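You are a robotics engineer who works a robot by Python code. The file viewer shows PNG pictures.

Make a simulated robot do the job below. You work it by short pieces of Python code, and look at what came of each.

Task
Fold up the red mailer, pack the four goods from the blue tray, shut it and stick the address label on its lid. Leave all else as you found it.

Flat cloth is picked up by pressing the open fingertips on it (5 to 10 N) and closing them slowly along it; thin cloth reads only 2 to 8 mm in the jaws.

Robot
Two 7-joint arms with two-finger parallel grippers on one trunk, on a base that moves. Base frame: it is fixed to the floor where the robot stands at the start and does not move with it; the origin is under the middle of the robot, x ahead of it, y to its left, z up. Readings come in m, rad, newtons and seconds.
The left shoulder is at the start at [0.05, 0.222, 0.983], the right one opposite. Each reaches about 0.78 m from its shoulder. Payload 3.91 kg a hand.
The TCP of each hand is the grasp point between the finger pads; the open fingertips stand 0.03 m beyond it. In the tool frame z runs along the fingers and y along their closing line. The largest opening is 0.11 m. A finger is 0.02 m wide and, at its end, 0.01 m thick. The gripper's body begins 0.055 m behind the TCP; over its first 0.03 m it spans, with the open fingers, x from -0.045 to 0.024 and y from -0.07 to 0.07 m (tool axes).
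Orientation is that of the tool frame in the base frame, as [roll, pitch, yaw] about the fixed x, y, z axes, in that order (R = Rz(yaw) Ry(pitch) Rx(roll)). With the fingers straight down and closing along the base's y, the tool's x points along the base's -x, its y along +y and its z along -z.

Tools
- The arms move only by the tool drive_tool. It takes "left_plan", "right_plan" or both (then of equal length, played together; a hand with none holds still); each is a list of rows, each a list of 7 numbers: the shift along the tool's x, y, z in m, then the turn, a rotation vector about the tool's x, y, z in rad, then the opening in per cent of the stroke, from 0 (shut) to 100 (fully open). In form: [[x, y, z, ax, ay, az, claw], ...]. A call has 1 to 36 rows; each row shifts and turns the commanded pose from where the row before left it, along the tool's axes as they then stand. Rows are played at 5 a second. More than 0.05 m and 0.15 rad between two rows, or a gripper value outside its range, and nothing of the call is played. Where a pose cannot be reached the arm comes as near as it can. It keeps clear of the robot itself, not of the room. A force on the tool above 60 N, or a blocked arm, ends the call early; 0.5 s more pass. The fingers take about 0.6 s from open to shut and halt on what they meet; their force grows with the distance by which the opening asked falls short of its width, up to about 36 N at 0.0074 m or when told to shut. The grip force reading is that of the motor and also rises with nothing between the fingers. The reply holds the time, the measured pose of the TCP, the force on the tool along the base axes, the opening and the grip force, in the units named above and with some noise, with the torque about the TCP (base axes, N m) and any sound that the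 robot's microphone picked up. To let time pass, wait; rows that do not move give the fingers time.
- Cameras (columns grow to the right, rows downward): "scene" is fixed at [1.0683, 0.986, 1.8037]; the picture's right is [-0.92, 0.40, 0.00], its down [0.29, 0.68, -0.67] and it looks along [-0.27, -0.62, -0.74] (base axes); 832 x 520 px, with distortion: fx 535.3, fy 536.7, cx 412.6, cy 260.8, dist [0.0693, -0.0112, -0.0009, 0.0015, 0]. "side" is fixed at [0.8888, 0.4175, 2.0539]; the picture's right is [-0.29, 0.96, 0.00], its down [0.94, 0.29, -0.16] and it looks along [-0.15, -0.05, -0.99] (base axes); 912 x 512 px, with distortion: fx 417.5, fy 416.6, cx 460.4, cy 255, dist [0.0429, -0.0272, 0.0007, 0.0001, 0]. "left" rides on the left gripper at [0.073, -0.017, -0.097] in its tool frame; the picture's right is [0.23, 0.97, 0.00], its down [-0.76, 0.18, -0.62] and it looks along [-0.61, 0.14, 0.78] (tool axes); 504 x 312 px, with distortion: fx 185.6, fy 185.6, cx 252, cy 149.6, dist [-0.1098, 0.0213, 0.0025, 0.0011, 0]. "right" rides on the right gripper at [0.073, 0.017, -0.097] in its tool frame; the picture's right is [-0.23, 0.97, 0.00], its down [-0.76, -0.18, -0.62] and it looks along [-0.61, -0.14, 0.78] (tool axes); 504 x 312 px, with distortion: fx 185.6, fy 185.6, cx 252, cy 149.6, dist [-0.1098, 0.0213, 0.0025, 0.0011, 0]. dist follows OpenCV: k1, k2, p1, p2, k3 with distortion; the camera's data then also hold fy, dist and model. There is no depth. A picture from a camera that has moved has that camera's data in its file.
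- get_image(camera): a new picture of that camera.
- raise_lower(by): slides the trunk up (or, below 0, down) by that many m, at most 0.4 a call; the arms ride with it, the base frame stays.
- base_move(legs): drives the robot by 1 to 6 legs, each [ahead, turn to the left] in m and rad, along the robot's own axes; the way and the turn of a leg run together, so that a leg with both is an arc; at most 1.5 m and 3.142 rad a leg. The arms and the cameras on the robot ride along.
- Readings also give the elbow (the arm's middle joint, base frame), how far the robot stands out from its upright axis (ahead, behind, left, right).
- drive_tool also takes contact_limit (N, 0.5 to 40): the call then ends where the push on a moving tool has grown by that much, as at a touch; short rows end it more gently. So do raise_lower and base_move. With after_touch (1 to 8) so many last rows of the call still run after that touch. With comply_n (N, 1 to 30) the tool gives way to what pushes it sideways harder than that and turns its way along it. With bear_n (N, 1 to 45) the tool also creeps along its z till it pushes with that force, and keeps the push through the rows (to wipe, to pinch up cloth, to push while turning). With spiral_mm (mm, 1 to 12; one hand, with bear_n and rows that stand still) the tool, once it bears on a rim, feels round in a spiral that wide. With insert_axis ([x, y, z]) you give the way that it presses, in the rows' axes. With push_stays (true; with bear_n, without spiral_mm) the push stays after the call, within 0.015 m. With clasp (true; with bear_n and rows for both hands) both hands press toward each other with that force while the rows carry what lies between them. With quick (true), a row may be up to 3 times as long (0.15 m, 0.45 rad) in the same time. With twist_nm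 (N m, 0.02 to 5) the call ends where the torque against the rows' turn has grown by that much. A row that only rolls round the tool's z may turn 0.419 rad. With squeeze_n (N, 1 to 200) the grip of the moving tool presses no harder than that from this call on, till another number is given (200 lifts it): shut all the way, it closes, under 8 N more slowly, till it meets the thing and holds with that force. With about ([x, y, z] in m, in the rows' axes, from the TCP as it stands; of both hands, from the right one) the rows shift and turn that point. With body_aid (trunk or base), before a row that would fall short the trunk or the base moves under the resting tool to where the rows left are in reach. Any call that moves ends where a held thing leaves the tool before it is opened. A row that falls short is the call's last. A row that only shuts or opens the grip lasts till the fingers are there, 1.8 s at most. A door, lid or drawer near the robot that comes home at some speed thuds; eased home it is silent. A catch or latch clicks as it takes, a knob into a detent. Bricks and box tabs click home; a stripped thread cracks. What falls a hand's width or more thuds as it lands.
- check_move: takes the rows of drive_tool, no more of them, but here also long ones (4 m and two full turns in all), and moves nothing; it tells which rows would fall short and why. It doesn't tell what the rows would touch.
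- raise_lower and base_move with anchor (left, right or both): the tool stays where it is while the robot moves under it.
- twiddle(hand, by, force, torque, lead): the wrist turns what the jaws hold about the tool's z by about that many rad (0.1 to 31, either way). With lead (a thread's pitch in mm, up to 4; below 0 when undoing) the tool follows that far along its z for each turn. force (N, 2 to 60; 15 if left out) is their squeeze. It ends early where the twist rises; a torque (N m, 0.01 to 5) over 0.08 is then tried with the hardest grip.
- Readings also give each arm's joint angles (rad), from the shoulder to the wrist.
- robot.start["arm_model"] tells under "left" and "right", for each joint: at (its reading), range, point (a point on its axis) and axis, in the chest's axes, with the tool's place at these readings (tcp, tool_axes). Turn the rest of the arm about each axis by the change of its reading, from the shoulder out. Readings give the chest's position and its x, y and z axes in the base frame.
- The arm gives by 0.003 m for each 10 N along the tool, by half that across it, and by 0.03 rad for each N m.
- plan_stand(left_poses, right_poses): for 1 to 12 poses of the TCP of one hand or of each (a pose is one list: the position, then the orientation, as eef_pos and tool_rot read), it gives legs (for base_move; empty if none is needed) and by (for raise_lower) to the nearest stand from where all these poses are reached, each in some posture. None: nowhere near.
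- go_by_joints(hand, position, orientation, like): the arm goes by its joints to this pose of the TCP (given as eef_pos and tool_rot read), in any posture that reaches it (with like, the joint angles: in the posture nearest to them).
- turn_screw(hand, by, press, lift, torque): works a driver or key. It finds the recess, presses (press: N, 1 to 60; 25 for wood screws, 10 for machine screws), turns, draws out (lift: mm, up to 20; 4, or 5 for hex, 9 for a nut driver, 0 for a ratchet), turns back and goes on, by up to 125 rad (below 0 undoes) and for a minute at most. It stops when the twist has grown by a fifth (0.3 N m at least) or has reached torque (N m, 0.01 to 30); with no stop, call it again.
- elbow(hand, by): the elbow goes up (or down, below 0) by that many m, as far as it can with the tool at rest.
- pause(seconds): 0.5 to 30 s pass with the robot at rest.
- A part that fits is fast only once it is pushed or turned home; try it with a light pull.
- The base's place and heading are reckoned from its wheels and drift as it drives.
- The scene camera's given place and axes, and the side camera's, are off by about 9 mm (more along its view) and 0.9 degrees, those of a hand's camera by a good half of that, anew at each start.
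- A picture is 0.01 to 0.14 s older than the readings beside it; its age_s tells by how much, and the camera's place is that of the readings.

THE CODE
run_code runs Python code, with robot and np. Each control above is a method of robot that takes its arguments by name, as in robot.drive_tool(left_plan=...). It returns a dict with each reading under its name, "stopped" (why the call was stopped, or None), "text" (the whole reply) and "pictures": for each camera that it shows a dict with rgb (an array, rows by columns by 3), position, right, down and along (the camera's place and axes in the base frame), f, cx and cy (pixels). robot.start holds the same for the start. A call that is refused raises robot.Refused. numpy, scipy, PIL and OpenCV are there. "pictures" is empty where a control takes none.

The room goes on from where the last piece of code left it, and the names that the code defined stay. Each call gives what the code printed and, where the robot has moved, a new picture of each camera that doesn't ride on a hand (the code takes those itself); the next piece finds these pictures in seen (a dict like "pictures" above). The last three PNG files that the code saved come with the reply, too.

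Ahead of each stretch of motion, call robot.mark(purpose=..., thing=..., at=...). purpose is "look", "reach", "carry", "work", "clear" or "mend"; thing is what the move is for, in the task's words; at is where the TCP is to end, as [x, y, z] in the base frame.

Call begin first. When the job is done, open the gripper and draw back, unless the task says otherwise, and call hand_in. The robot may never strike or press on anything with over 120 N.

Request:
begin()

```text
The code runs in /workdir/runs/start0.
time_s: 0.0
left_eef_pos: [0.3872, 0.116, 1.0613]
left_tool_rot: [-3.141, 0.0, -3.141]
left_wrist_force: [-0.7, 0.8, -0.2]
left_ft_torque: [0.02, 0.01, -0.02]
left_opening: 0.1099
left_grasp_force: 0.1
left_joint angles: [2.086, 0.51, -1.351, 1.567, -1.079, 2.011, -1.92]
left_elbow: [0.2825, 0.3529, 1.1173]
right_eef_pos: [0.4176, -0.2069, 1.1059]
right_tool_rot: [3.141, -0.001, 3.141]
right_wrist_force: [-0.4, -0.7, 0.9]
right_ft_torque: [0.02, 0.0, 0.0]
right_opening: 0.11
right_grasp_force: 0.2
right_joint angles: [2.372, 0.623, -1.73, 1.349, -0.983, 2.011, -2.334]
right_elbow: [0.227, -0.382, 1.1632]
trunk travel left (down, up): [-0.225, 0.257]
robot x, y, heading: [-0.0005, -0.0032, 0.001]
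stands out: [0.466, 0.293, 0.418, 0.447]
chest position: [0.0005, 0.0003, 0.9828]
chest axes: [[1.0, 0.0, 0.0], [0.0, 1.0, 0.0], [0.0, 0.0, 1.0]]
at 0 s; pictures: scene, side
```

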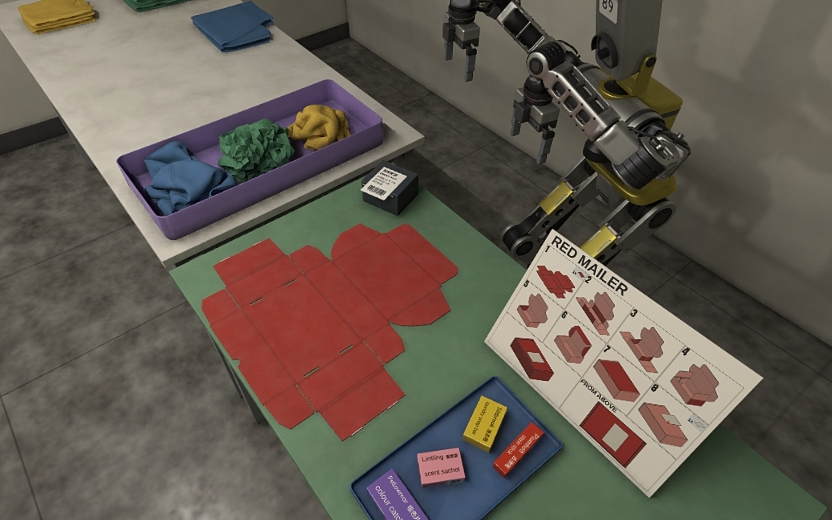

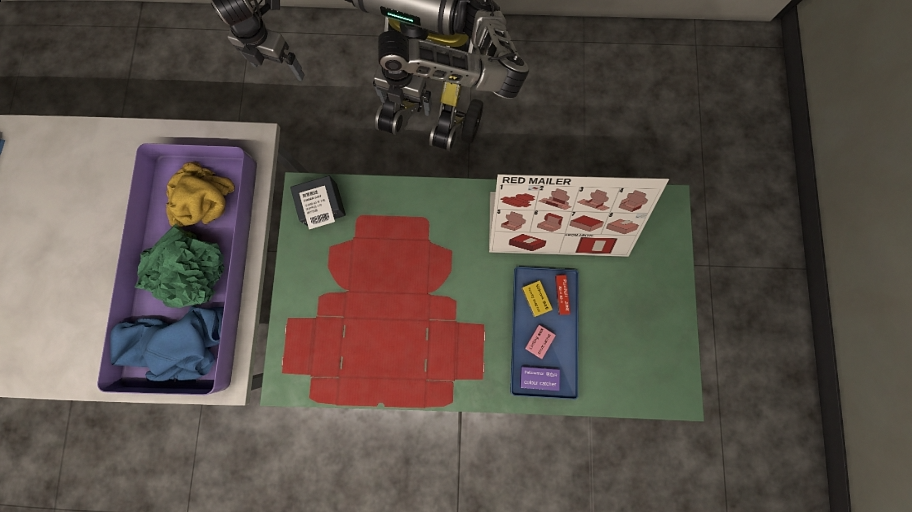

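```python
import cv2, json
from PIL import Image
print(robot.start.keys())
for k,v in robot.start.items():
    if k not in('pictures','text'): print(k, v)
for k,v in robot.start['pictures'].items():
    print(k,{a:b for a,b in v.items() if a!='rgb'})
def crop(pic,x0,y0,x1,y1,s,name):
    im=Image.fromarray(pic['rgb'][y0:y1,x0:x1]).resize((int((x1-x0)*s),int((y1-y0)*s)),Image.BICUBIC); im.save(name)
P=robot.start['pictures']
crop(P['scene'],470,215,780,505,4,'a.png')
crop(P['side'],265,160,600,420,4,'b.png')
crop(P['scene'],185,150,475,450,4,'c.png')
```

```text
dict_keys(['stopped', 'text', 'time_s', 'left_eef_pos', 'left_tool_rot', 'left_wrist_force', 'left_ft_torque', 'left_opening', 'left_grasp_force', 'left_joint angles', 'left_elbow', 'right_eef_pos', 'right_tool_rot', 'right_wrist_force', 'right_ft_torque', 'right_opening', 'right_grasp_force', 'right_joint angles', 'right_elbow', 'trunk travel left (down, up)', 'robot x, y, heading', 'stands out', 'chest position', 'chest axes', 'pictures', 'arm_model'])
stopped None
time_s 0.0
left_eef_pos [0.3872, 0.116, 1.0613]
left_tool_rot [-3.141, 0.0, -3.141]
left_wrist_force [-0.7, 0.8, -0.2]
left_ft_torque [0.02, 0.01, -0.02]
left_opening 0.1099
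left_grasp_force 0.1
left_joint angles [2.086, 0.51, -1.351, 1.567, -1.079, 2.011, -1.92]
left_elbow [0.2825, 0.3529, 1.1173]
right_eef_pos [0.4176, -0.2069, 1.1059]
right_tool_rot [3.141, -0.001, 3.141]
right_wrist_force [-0.4, -0.7, 0.9]
right_ft_torque [0.02, 0.0, 0.0]
right_opening 0.11
right_grasp_force 0.2
right_joint angles [2.372, 0.623, -1.73, 1.349, -0.983, 2.011, -2.334]
right_elbow [0.227, -0.382, 1.1632]
trunk travel left (down, up) [-0.225, 0.257]
robot x, y, heading [-0.0005, -0.0032, 0.001]
stands out [0.466, 0.293, 0.418, 0.447]
chest position [0.0005, 0.0003, 0.9828]
chest axes [[1.0, 0.0, 0.0], [0.0, 1.0, 0.0], [0.0, 0.0, 1.0]]
arm_model {'left': {'at': [2.08584, 0.51033, -1.35158, 1.56696, -1.07844, 2.00992, -1.91969], 'range': [[-1.15192, 2.96706], [-0.40143, 2.56563], [-2.56563, 2.56563], [0.03491, 2.51327], [-2.86234, 2.86234], [-2.00713, 2.00713], [-3.00197, 3.00197]], 'point': [[0.05, 0.1578, 0.0], [0.05, 0.2222, 0.0], [0.1178, 0.2658, 0.0384], [0.2822, 0.3506, 0.1364], [0.326, 0.2821, 0.1842], [0.3868, 0.1156, 0.2675], [0.3868, 0.1156, 0.2125]], 'axis': [[0.0, -1.0, 0.0], [-0.4926, 0.0, 0.8703], [-0.7594, -0.4884, -0.4298], [0.5732, -0.1897, -0.7972], [-0.3107, 0.8499, -0.4257], [0.9391, 0.3436, 0.0005], [-0.0007, 0.0003, 1.0]], 'slides': [False, False, False, False, False, False, False], 'tcp': [0.3869, 0.1156, 0.0775], 'tool_axes': [[-1.0, -0.0018, -0.0007], [-0.0018, 1.0, -0.0003], [0.0007, -0.0003, -1.0]]}, 'right': {'at': [2.37225, 0.62343, -1.72892, 1.34844, -0.98279, 2.00992, -2.33298], 'range': [[-1.15192, 2.96706], [-0.40143, 2.56563], [-2.56563, 2.56563], [0.03491, 2.51327], [-2.86234, 2.86234], [-2.00713, 2.00713], [-3.00197, 3.00197]], 'point': [[0.05, -0.1578, 0.0], [0.05, -0.2222, 0.0], [0.1004, -0.2744, 0.0521], [0.2284, -0.38, 0.1797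], [0.2948, -0.3347, 0.2289], [0.4174, -0.2067, 0.3123], [0.4174, -0.2067, 0.2573]], 'axis': [[0.0, -1.0, 0.0], [0.7184, 0.0, -0.6957], [0.5648, -0.5838, 0.5832], [-0.6455, 0.1278, 0.753], [0.6261, 0.6532, 0.4258], [-0.7221, 0.6918, 0.0003], [0.0003, 0.0007, -1.0]], 'slides': [False, False, False, False, False, False, False], 'tcp': [0.4175, -0.2066, 0.1223], 'tool_axes': [[-1.0, 0.0018, -0.0003], [0.0018, 1.0, 0.0007], [0.0003, 0.0007, -1.0]]}}
scene {'position': array([1.0683, 0.986 , 1.8037]), 'right': array([-0.9178,  0.3971,  0.    ]), 'down': array([ 0.2937,  0.6787, -0.6732]), 'along': array([-0.2673, -0.6178, -0.7395]), 'f': 535.3, 'cx': 412.6, 'cy': 260.8, 'fy': 536.7, 'dist': array([ 0.0693, -0.0112, -0.0009,  0.0015,  0.    ]), 'model': 'radial', 'age_s': 0.077}
right {'position': array([ 0.3447, -0.1882,  1.2026]), 'right': array([ 2.296e-01,  9.732e-01, -2.000e-04]), 'down': array([ 0.7607, -0.1795,  0.6238]), 'along': array([ 0.6071, -0.1433, -0.7816]), 'f': 185.6, 'cx': 252.0, 'cy': 149.6, 'fy': 185.6, 'dist': array([-0.1098,  0.0213,  0.0025,  0.0011,  0.    ]), 'model': 'radial', 'age_s': 0.054}
left {'position': array([0.314 , 0.0989, 1.1576]), 'right': array([-2.298e-01,  9.732e-01, -3.000e-04]), 'down': array([0.7614, 0.18  , 0.6229]), 'along': array([ 0.6062,  0.1429, -0.7824]), 'f': 185.6, 'cx': 252.0, 'cy': 149.6, 'fy': 185.6, 'dist': array([-0.1098,  0.0213,  0.0025,  0.0011,  0.    ]), 'model': 'radial', 'age_s': 0.028}
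side {'position': array([0.8888, 0.4175, 2.0539]), 'right': array([-0.2931,  0.9561,  0.    ]), 'down': array([ 0.9443,  0.2894, -0.1567]), 'along': array([-0.1498, -0.0459, -0.9876]), 'f': 417.5, 'cx': 460.4, 'cy': 255.0, 'fy': 416.6, 'dist': array([ 0.0429, -0.0272,  0.0007,  0.0001,  0.    ]), 'model': 'radial', 'age_s': 0.082}
at 0 s; pictures: a.png, b.png, c.png
```

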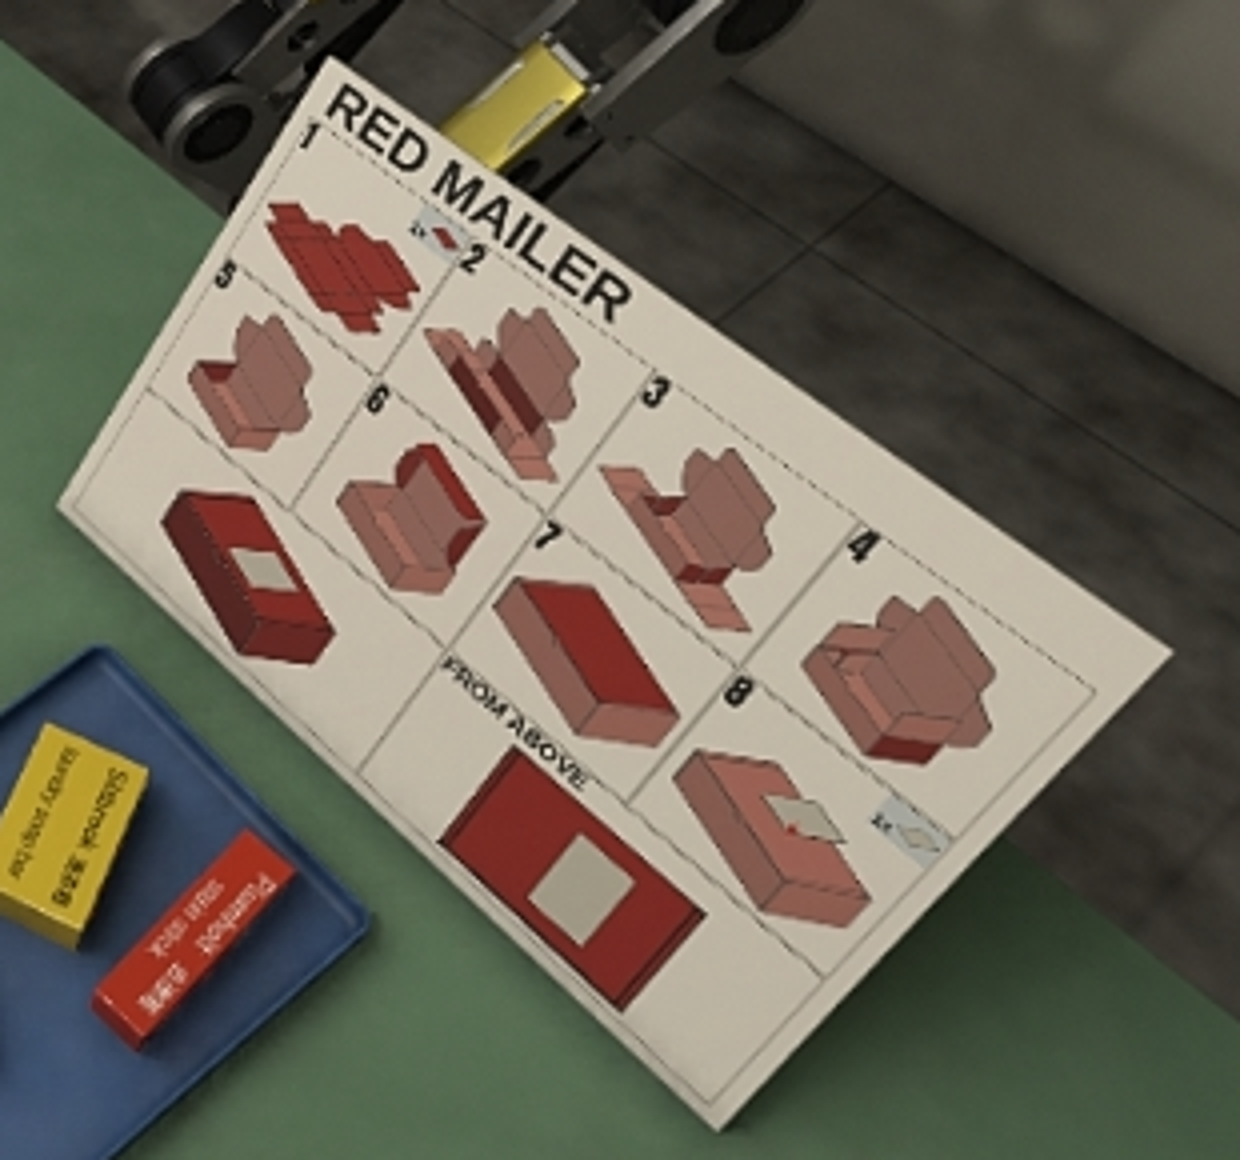

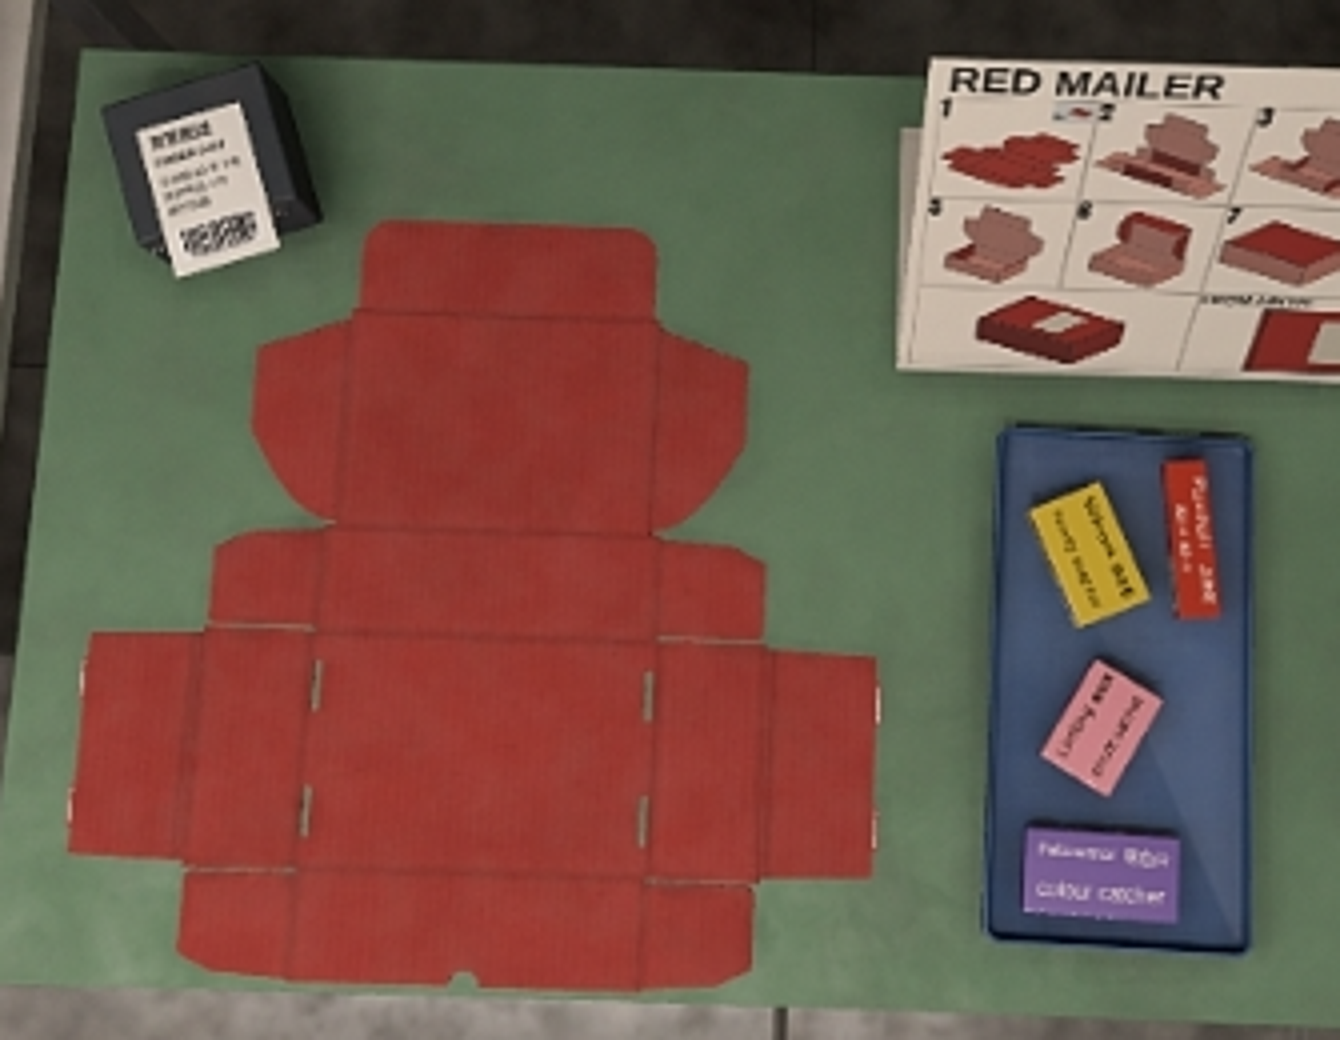

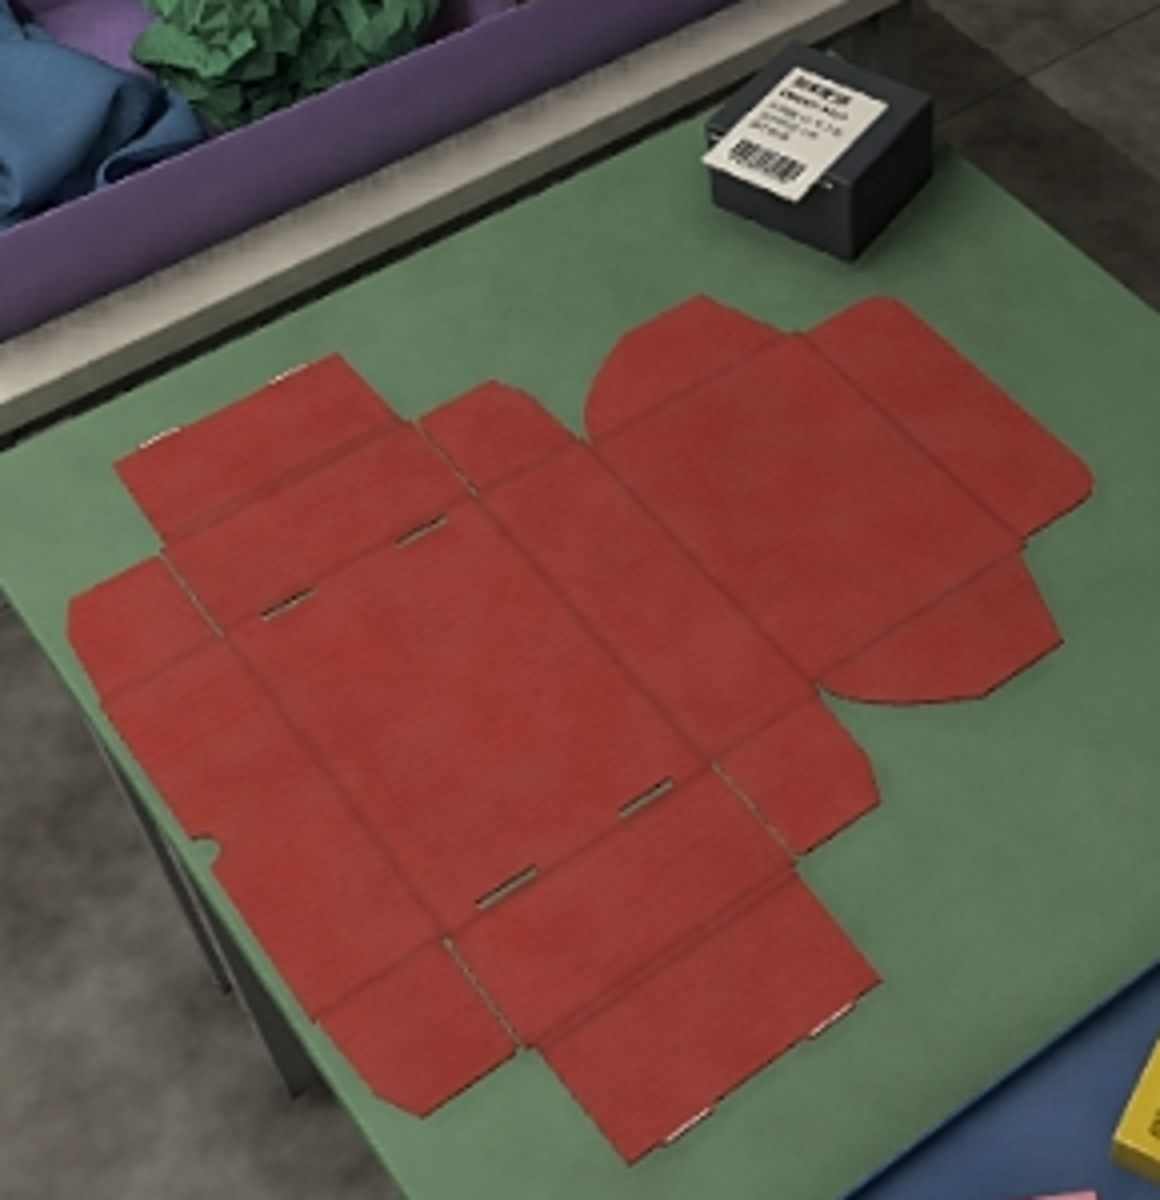

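```python
np.set_printoptions(precision=4,suppress=True,linewidth=160)
def Kd(p): return np.array([[p['f'],0,p['cx']],[0,p.get('fy',p['f']),p['cy']],[0,0,1.]]),np.array(p['dist'],float)
def Rc(p): return np.stack([p['right'],p['down'],p['along']],1)
def ray(p,uv):
    K,d=Kd(p)
    n=cv2.undistortPointsIter(np.array([[uv]],float),K,d,None,None,(3,100,1e-10))[0,0]
    v=Rc(p)@np.array([n[0],n[1],1]); return np.array(p['position']),v/np.linalg.norm(v)
def onz(p,uv,z):
    o,v=ray(p,uv); return o+v*(z-o[2])/v[2]
def proj(p,X):
    K,d=Kd(p); X=np.atleast_2d(np.array(X,float))
    Y=(X-np.array(p['position']))@Rc(p)
    return cv2.projectPoints(Y,np.zeros(3),np.zeros(3),K,d)[0][:,0]
def tri(*obs):
    A=np.zeros((3,3));b=np.zeros(3);rs=[]
    for p,uv in obs:
        o,v=ray(p,uv);M=np.eye(3)-np.outer(v,v);A+=M;b+=M@o;rs.append((o,M))
    X=np.linalg.solve(A,b); return X,max(np.linalg.norm(M@(X-o)) for o,M in rs)
def cb(u,v): return (265+(u+.5)/4-.5,160+(v+.5)/4-.5)
def cc(u,v): return (185+(u+.5)/4-.5,150+(v+.5)/4-.5)
pairs={'innerR_back':((92,632),(338,352)),'innerR_front':((69,852),(113,464)),'innerL_back':((877,657),(882,981)),'innerL_front':((871,878),(630,1165)),
'base_bR':((314,628),(478,494)),'base_fR':((296,869),(222,636)),'base_bL':((656,638),(713,763)),'base_fL':((645,879),(446,938)),
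'lidwingR':((258,348),(702,295)),'lidwingL':((749,364),(1063,642)),'notch':((463,971),(218,848)),
'lab1':((137,129),(796,67)),'lab2':((240,101),(888,104)),'lab3':((281,247),(797,201)),'lab4':((176,278),(701,163)),'tablecorner':((82,48),(857,60))}
for k,(a,b) in pairs.items():
    print(k,*tri((P['side'],cb(*a)),(P['scene'],cc(*b))))
L=robot.get_image(camera='left');R_=robot.get_image(camera='right')
print(L.keys())
im=np.vstack([P['left']['rgb'],P['right']['rgb']]);Image.fromarray(im).resize((1008,1248),Image.BICUBIC).save('a.png')
```

```text
innerR_back [ 1.0227 -0.0681  0.8102] 0.0032778772846112345
innerR_front [ 1.1724 -0.0279  0.8092] 0.003923441123781307
innerL_back [0.8728 0.4868 0.8094] 0.0034326006672043647
innerL_front [1.0222 0.5272 0.8106] 0.005030398263206687
base_bR [0.973  0.085  0.8086] 0.0036760900136030474
base_fR [1.1377 0.1302 0.8069] 0.0038190712342716145
base_bL [0.9071 0.3273 0.8079] 0.0035180601772068147
base_fL [1.0711 0.3721 0.8067] 0.004684270119513483
lidwingR [ 0.788  -0.025   0.8103] 0.0037175266253518502
lidwingL [0.6928 0.332  0.8112] 0.0023544746369617876
notch [1.1691 0.2671 0.8018] 0.005192502909133295
lab1 [ 0.6703 -0.1373  0.8834] 0.0007299253060680782
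lab2 [ 0.6287 -0.0731  0.8854] 0.000935914182712975
lab3 [ 0.7211 -0.0091  0.8827] 0.002018586780869158
lab4 [ 0.764  -0.0744  0.8781] 0.002005953653382184
tablecorner [ 0.5947 -0.2407  0.7928] 0.010675238570122786
dict_keys(['stopped', 'text', 'taken', 'pictures'])
at 0 s; pictures: a.png
```

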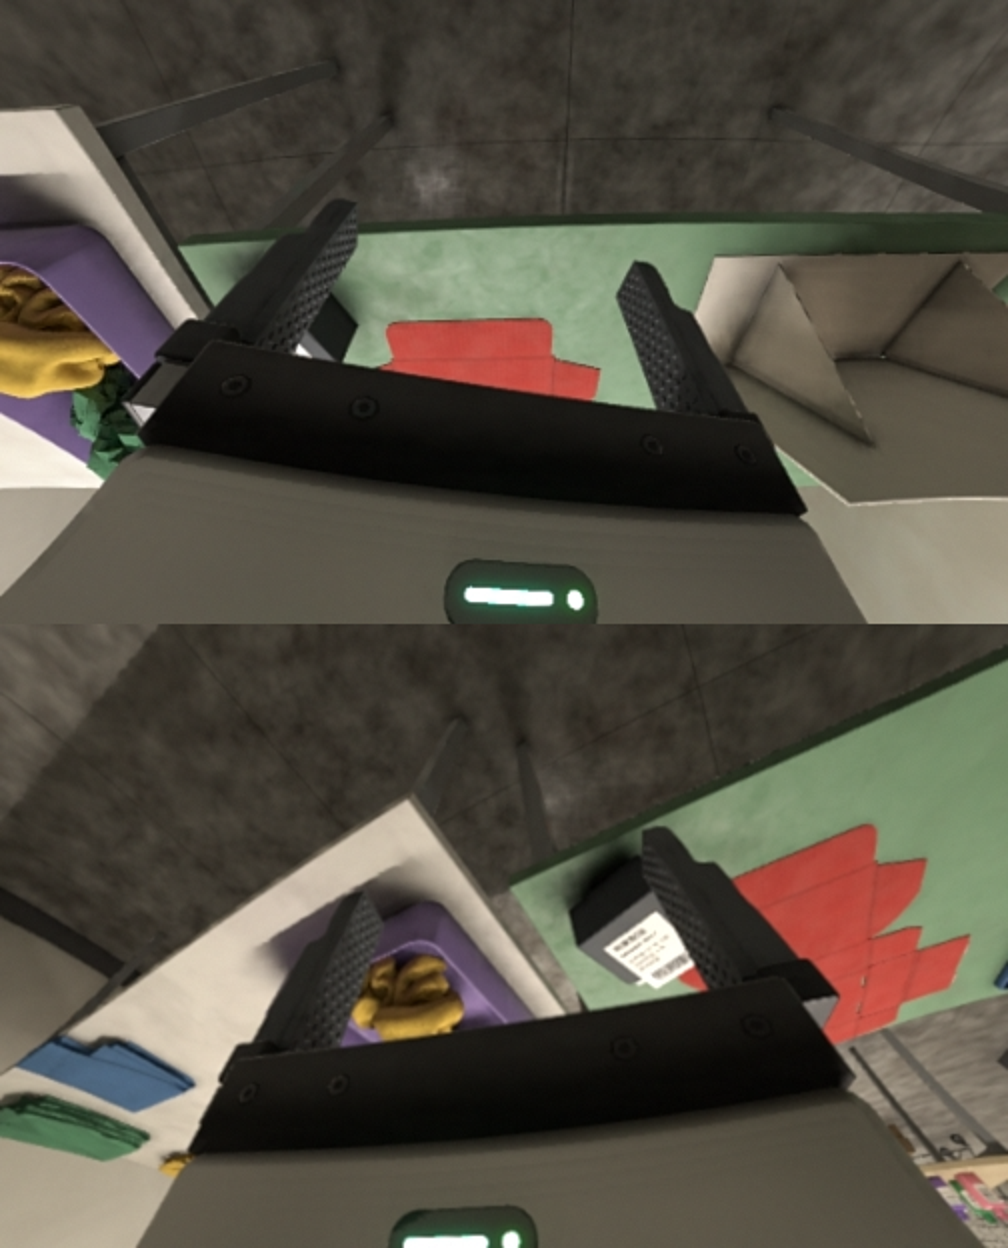

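```python
th=np.radians(15.3)
U=np.array([np.cos(th),np.sin(th),0]);V=np.array([-np.sin(th),np.cos(th),0]);Z=np.array([0,0,1.])
def ortho(p,u0,u1,v0,v1,z,res,grid=None,U=U,V=V,O=np.zeros(3),name=None):
    # image: rows = u downward, cols = v rightward
    us=np.arange(u0,u1,res);vs=np.arange(v0,v1,res)
    uu,vv=np.meshgrid(us,vs,indexing='ij')
    X=O+uu[...,None]*U+vv[...,None]*V;X[...,2]=z
    Y=(X-np.array(p['position']))@Rc(p);K,d=Kd(p)
    x=Y[...,0]/Y[...,2];y=Y[...,1]/Y[...,2];r2=x*x+y*y
    k=1+d[0]*r2+d[1]*r2*r2+d[4]*r2**3
    xd=x*k+2*d[2]*x*y+d[3]*(r2+2*x*x);yd=y*k+d[2]*(r2+2*y*y)+2*d[3]*x*y
    mx=(K[0,0]*xd+K[0,2]).astype('f4');my=(K[1,1]*yd+K[1,2]).astype('f4')
    bad=(Y[...,2]<=0)|(r2>(2.0 if p['f']>300 else 6));mx[bad]=-10
    im=cv2.remap(p['rgb'],mx,my,cv2.INTER_CUBIC)
    if grid:
        for g in np.arange(np.ceil(u0/grid)*grid,u1,grid):
            r=int(round((g-u0)/res));cv2.line(im,(0,r),(12,r),(255,255,0),1);cv2.putText(im,'%.2f'%g,(14,r+4),0,.4,(255,255,0),1)
            for h in np.arange(np.ceil(v0/grid)*grid,v1,grid):
                c=int(round((h-v0)/res));cv2.circle(im,(c,r),1,(255,255,0),-1)
        for g in np.arange(np.ceil(v0/grid)*grid,v1,grid):
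            c=int(round((g-v0)/res));cv2.line(im,(c,0),(c,12),(255,255,0),1);cv2.putText(im,'%.2f'%g,(c-14,24),0,.4,(255,255,0),1)
    if name: Image.fromarray(im).save(name)
    return im
ortho(P['side'],-0.8,2.4,-2.2,2.6,0,0.004,0.2,name='a.png')
ortho(P['side'],0.45,1.25,-0.5,0.95,0.808,0.001,0.05,name='b.png')
ortho(P['scene'],-1.0,3.0,-2.6,2.6,0,0.004,0.2,name='c.png');
```

```text
at 0 s; pictures: a.png, b.png, c.png
```

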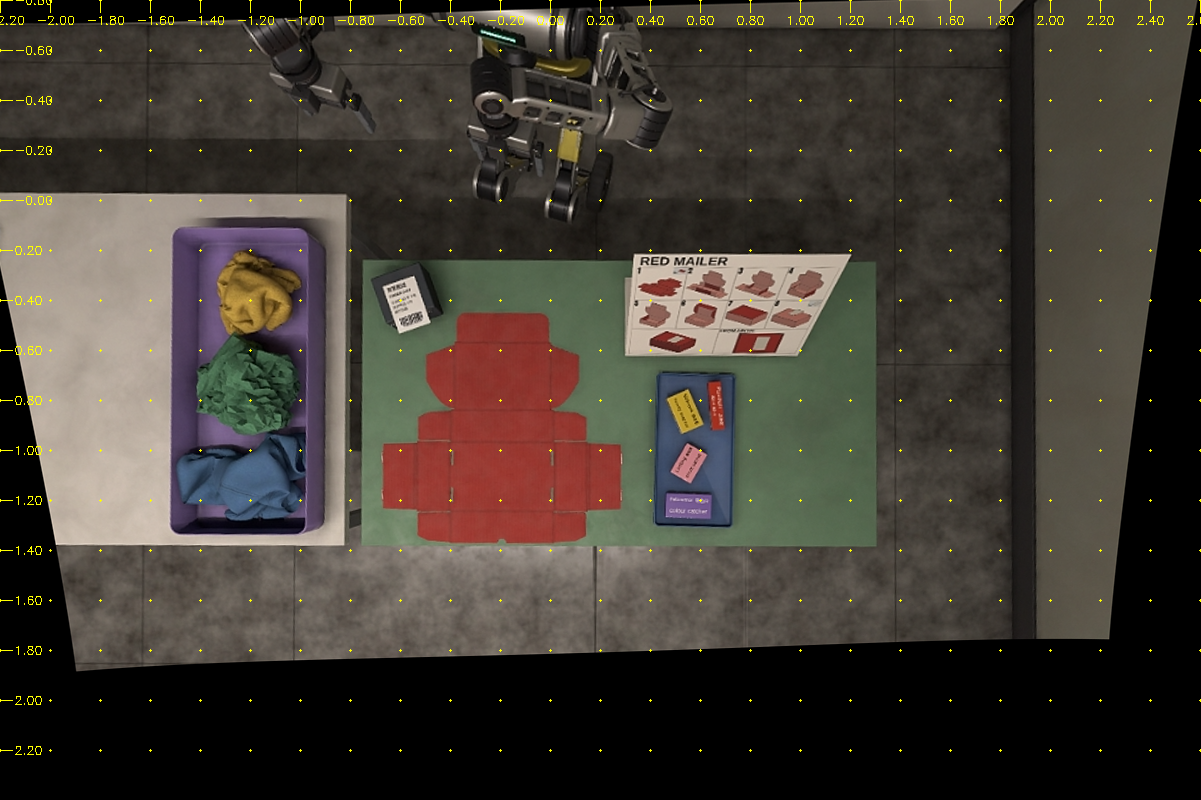

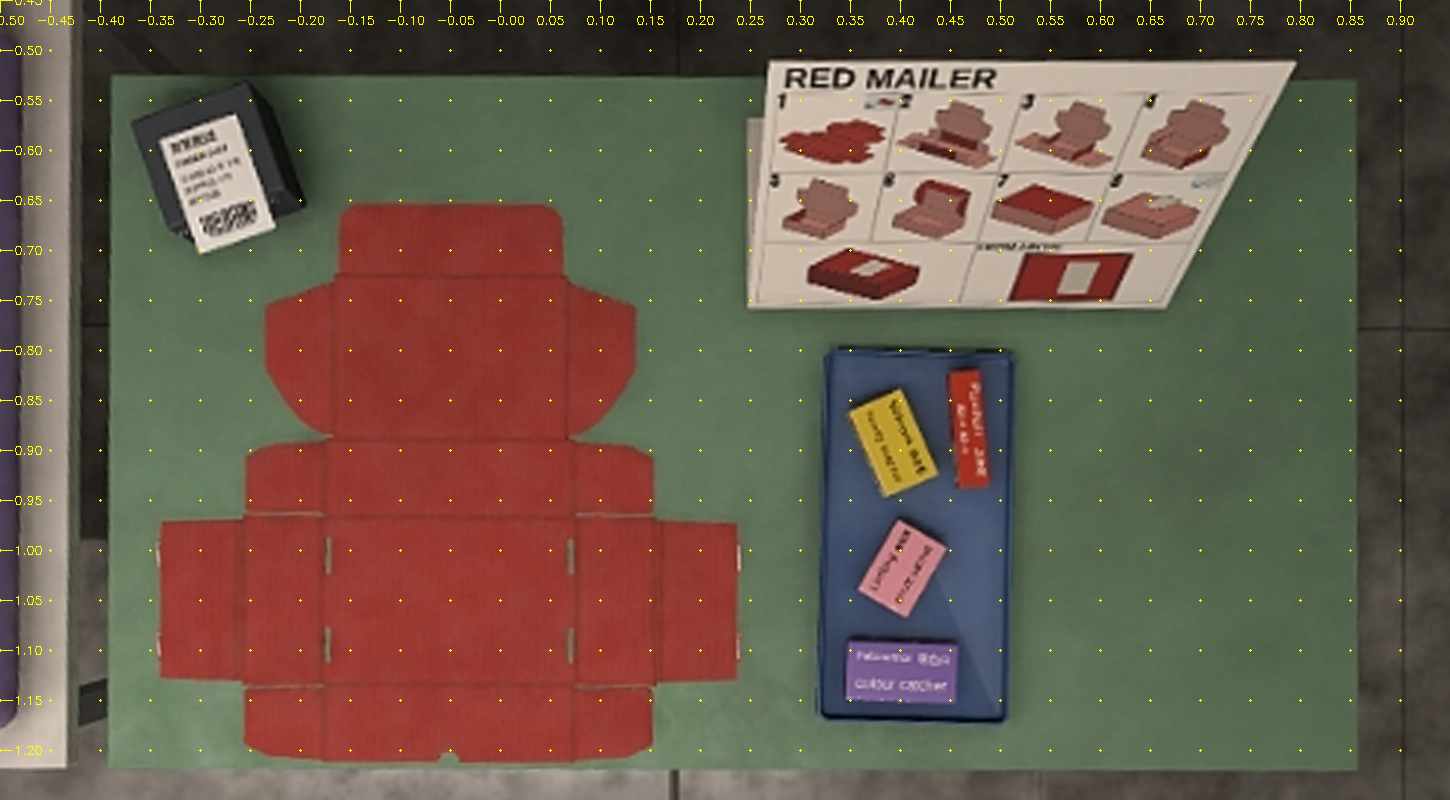

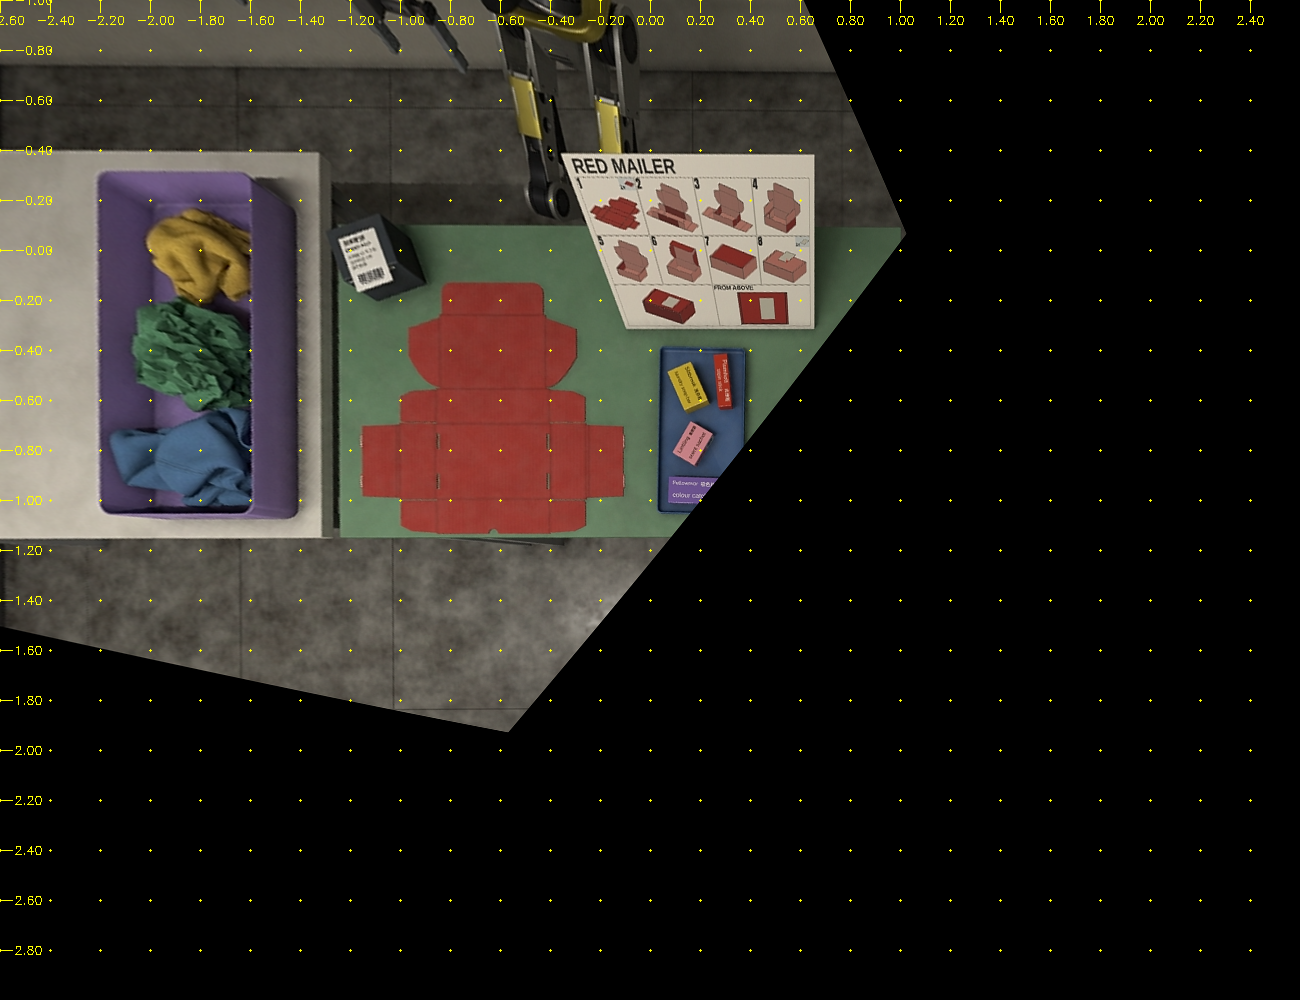

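```python
def uvz(X): X=np.array(X); return np.array([X@U,X@V,X[2]])
def ca(u,v): return (470+(u+.5)/4-.5,215+(v+.5)/4-.5)
for n,a,b in [('cardTL',(498,174),ca(331,56)),('cardTR',(668.5,179),ca(1174,653)),('cardBL',(489,252),ca(57,508)),('cardBR',(630,256),ca(720,1132))]:
    X,e=tri((P['side'],a),(P['scene'],b));print(n,uvz(X),e)
a=ortho(P['right'],-0.5,5,-3,4,0,0.006,0.5,name='a.png')
crop(P['right'],380,170,504,312,7,'b.png')
# the card, rectified
src=np.float32([ca(331,56),ca(1174,653),ca(720,1132),ca(57,508)]);dst=np.float32([[0,0],[1400,0],[1400,1000],[0,1000]])
Image.fromarray(cv2.warpPerspective(P['scene']['rgb'],cv2.getPerspectiveTransform(src,dst),(1400,1000),flags=cv2.INTER_CUBIC)).save('c.png')
print([m for m in dir(robot) if not m.startswith('_')])
```

```text
cardTL [0.6052 0.2502 1.0668] 0.000380747186316901
cardTR [0.6079 0.6644 1.0681] 0.00043663507448903175
cardBL [0.7573 0.2494 0.8146] 0.002324082390034936
cardBR [0.7609 0.6629 0.8276] 0.0003635579087253302
['Refused', 'start']
at 0 s; pictures: a.png, b.png, c.png
```

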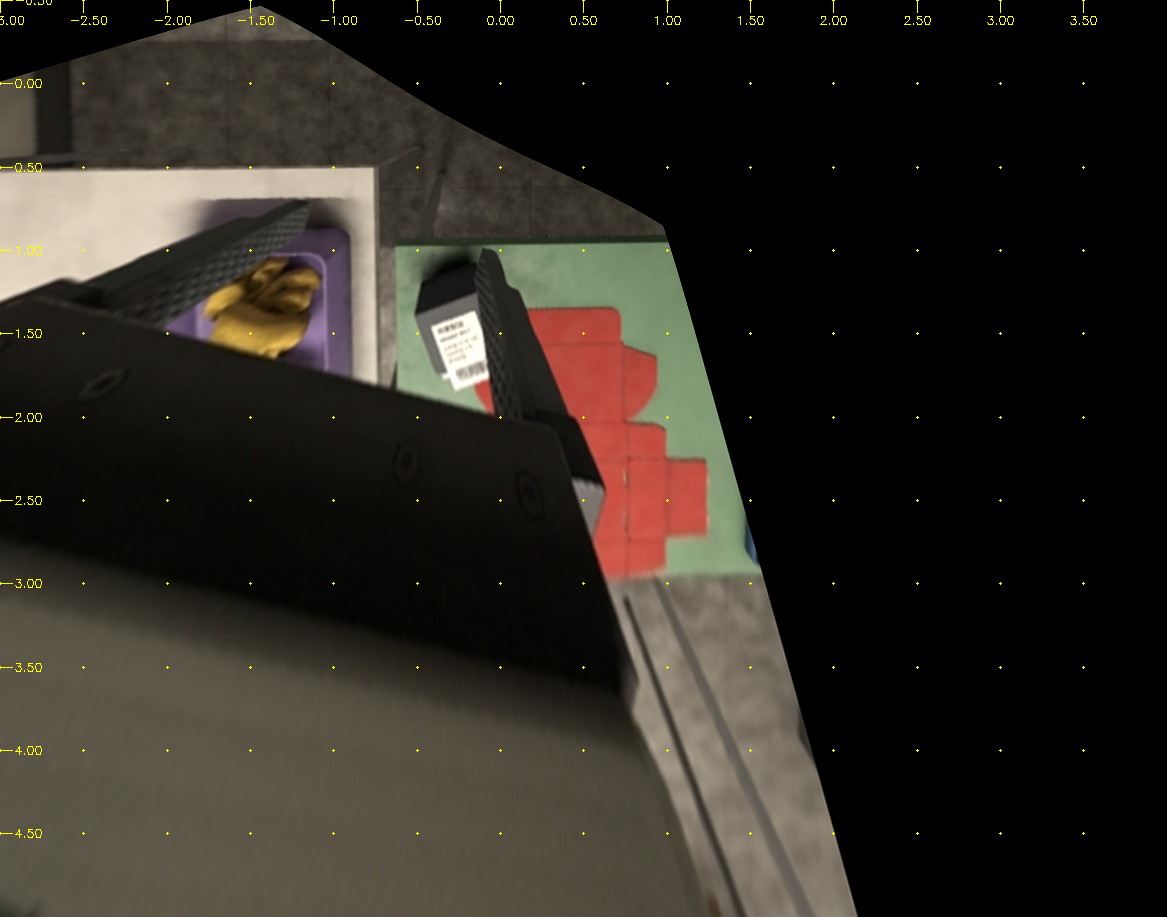

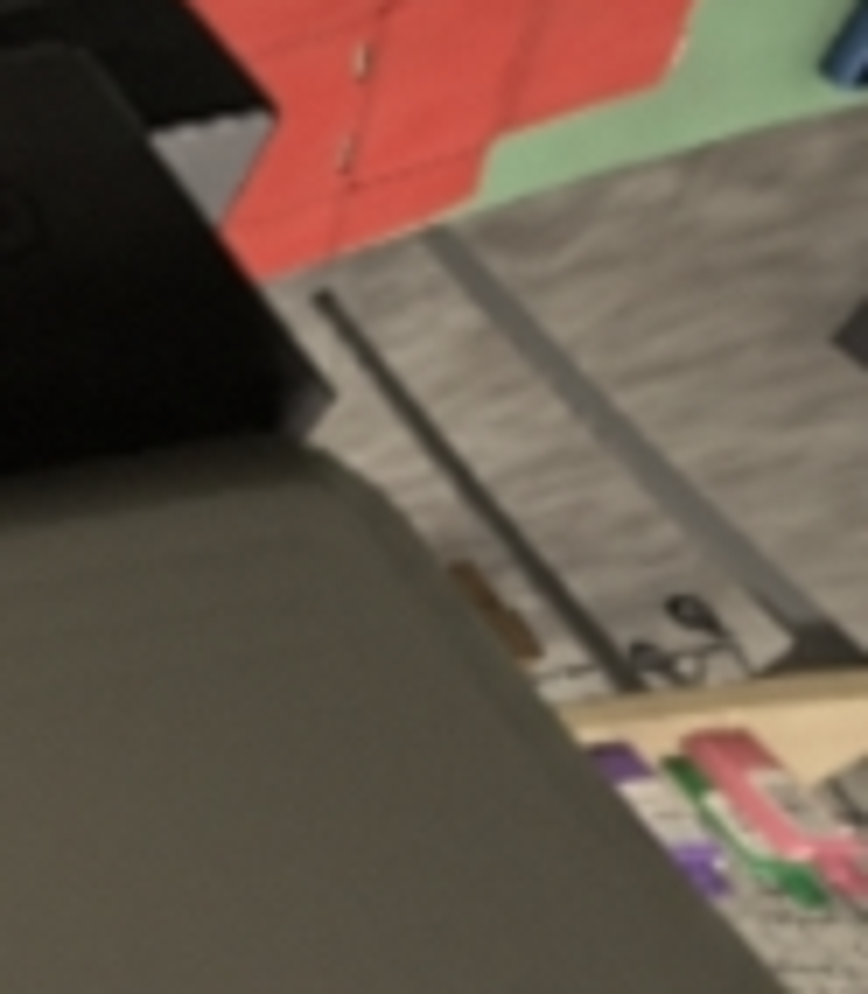

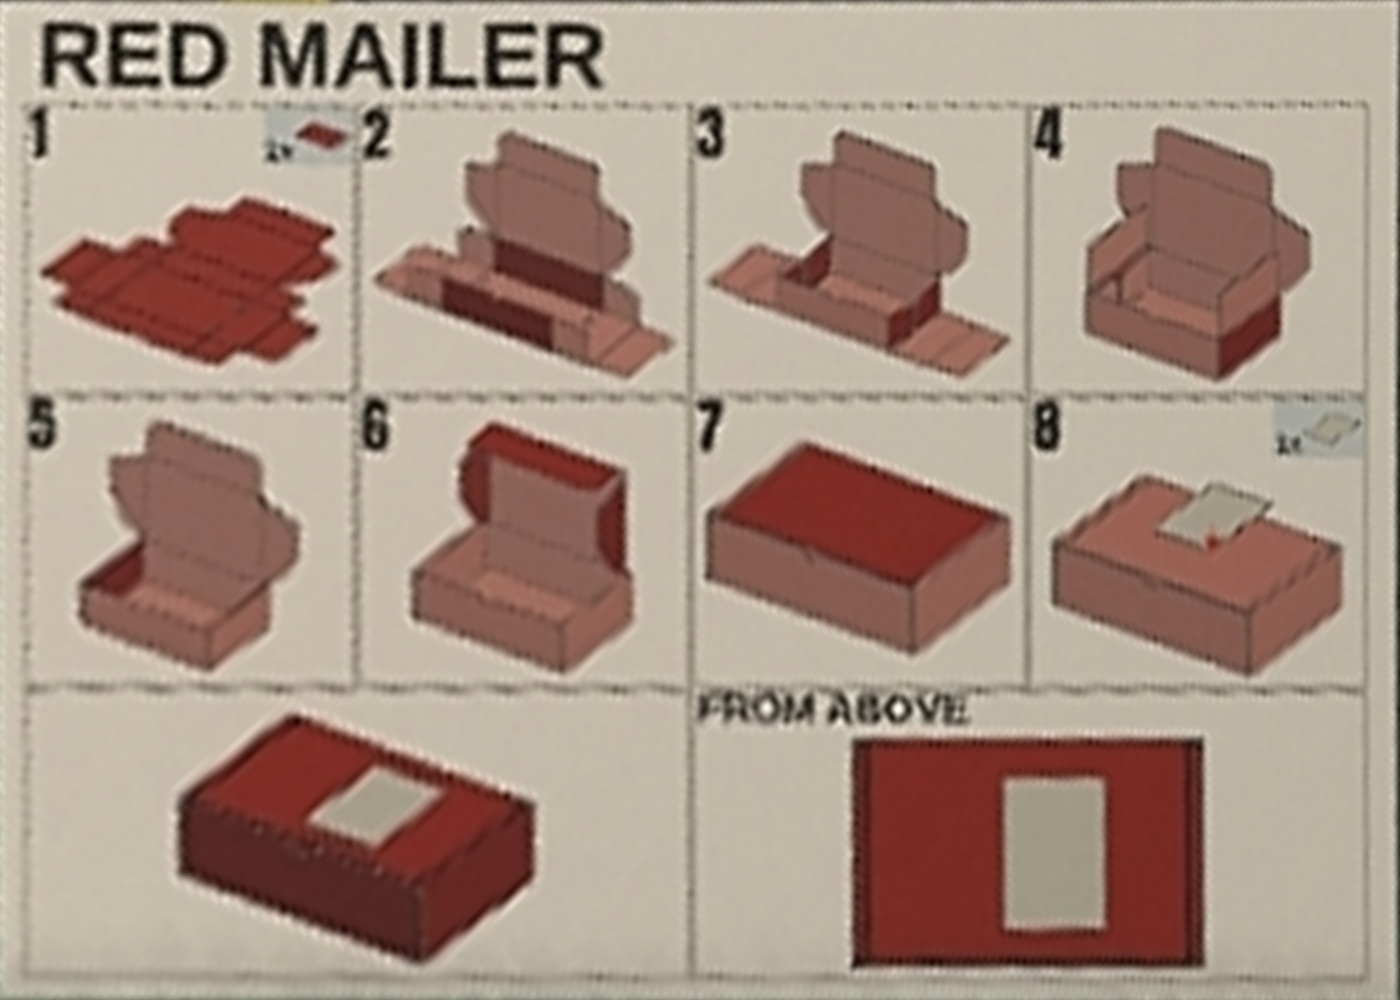

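```python
crop(P['scene'],430,0,710,270,4,'a.png')
crop(P['side'],200,0,540,160,4,'b.png')
```

```text
at 0 s; pictures: a.png, b.png
```

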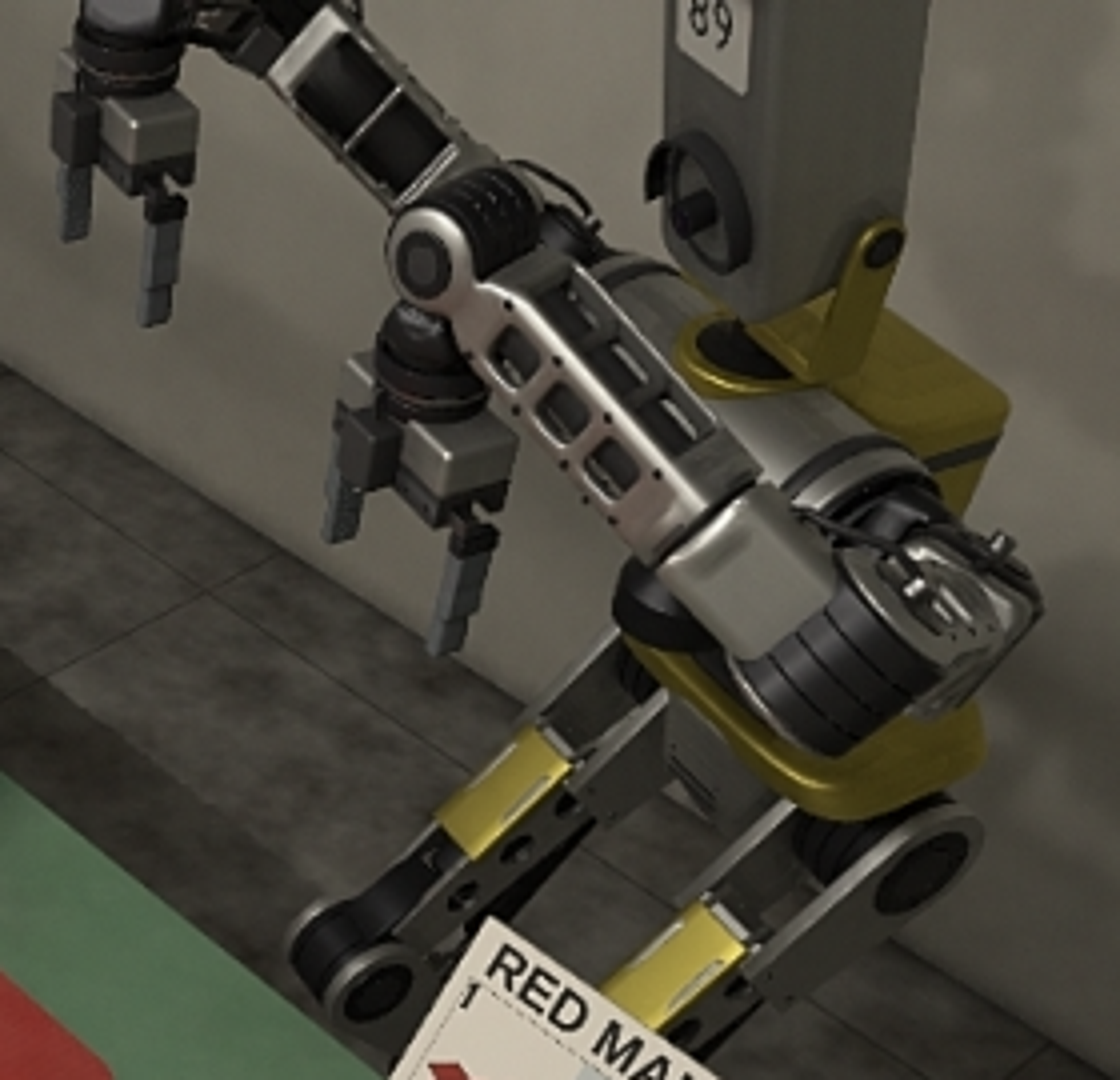

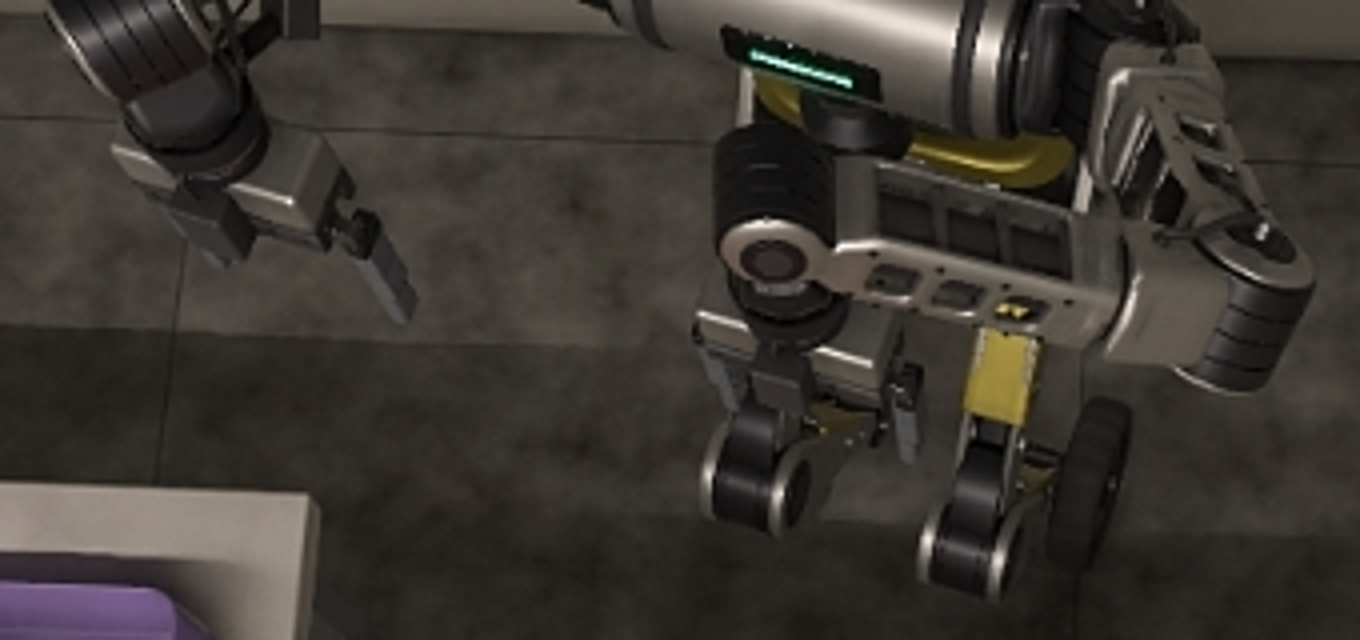

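```python
def brief(r,keys=('robot x, y, heading','chest position')):
    print('stopped:',r['stopped'],'t',r['time_s'],{k:r[k] for k in keys if k in r})
robot.mark(purpose='reach',thing='red mailer',at=[1.07,0.15,1.2])
r=robot.raise_lower(by=0.15);brief(r)
r=robot.base_move(legs=[[0,np.radians(105.3)],[0.80,0],[0.45*np.pi/2,-np.pi/2]]);print(r['text'])
x,y,h=r['robot x, y, heading'];print(uvz([x,y,0]),np.degrees(h-th))
```

```text
stopped: None t 2.4 {'robot x, y, heading': [-0.0005, -0.0032, 0.001], 'chest position': [0.0002, -0.001, 1.1331]}
time_s: 15.0
left_eef_pos: [0.4319, 1.538, 1.2118]
left_tool_rot: [-3.141, -0.002, -2.851]
left_wrist_force: [-0.5, 0.3, -0.1]
left_ft_torque: [0.03, 0.01, -0.01]
left_opening: 0.1099
left_grasp_force: 0.0
left_joint angles: [2.086, 0.51, -1.351, 1.566, -1.079, 2.012, -1.92]
left_elbow: [0.263, 1.7304, 1.2687]
right_eef_pos: [0.5542, 1.2371, 1.2554]
right_tool_rot: [3.139, 0.0, -2.852]
right_wrist_force: [-0.5, -0.3, -0.1]
right_ft_torque: [-0.02, -0.01, 0.01]
right_opening: 0.11
right_grasp_force: 0.0
right_joint angles: [2.372, 0.621, -1.728, 1.346, -0.983, 2.011, -2.334]
right_elbow: [0.421, 1.0156, 1.3137]
trunk travel left (down, up): [-0.375, 0.108]
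robot x, y, heading: [0.0944, 1.3156, 0.29]
stands out: [0.465, 0.293, 0.418, 0.447]
chest position: [0.093, 1.3149, 1.1322]
chest axes: [[0.9581, 0.2865, 0.0004], [-0.2865, 0.9581, -0.0001], [-0.0004, 0.0, 1.0]]
cut short: leg 3
[0.4382 1.2441 0.    ] 1.31577605879387
at 15 s; pictures: scene, side
```

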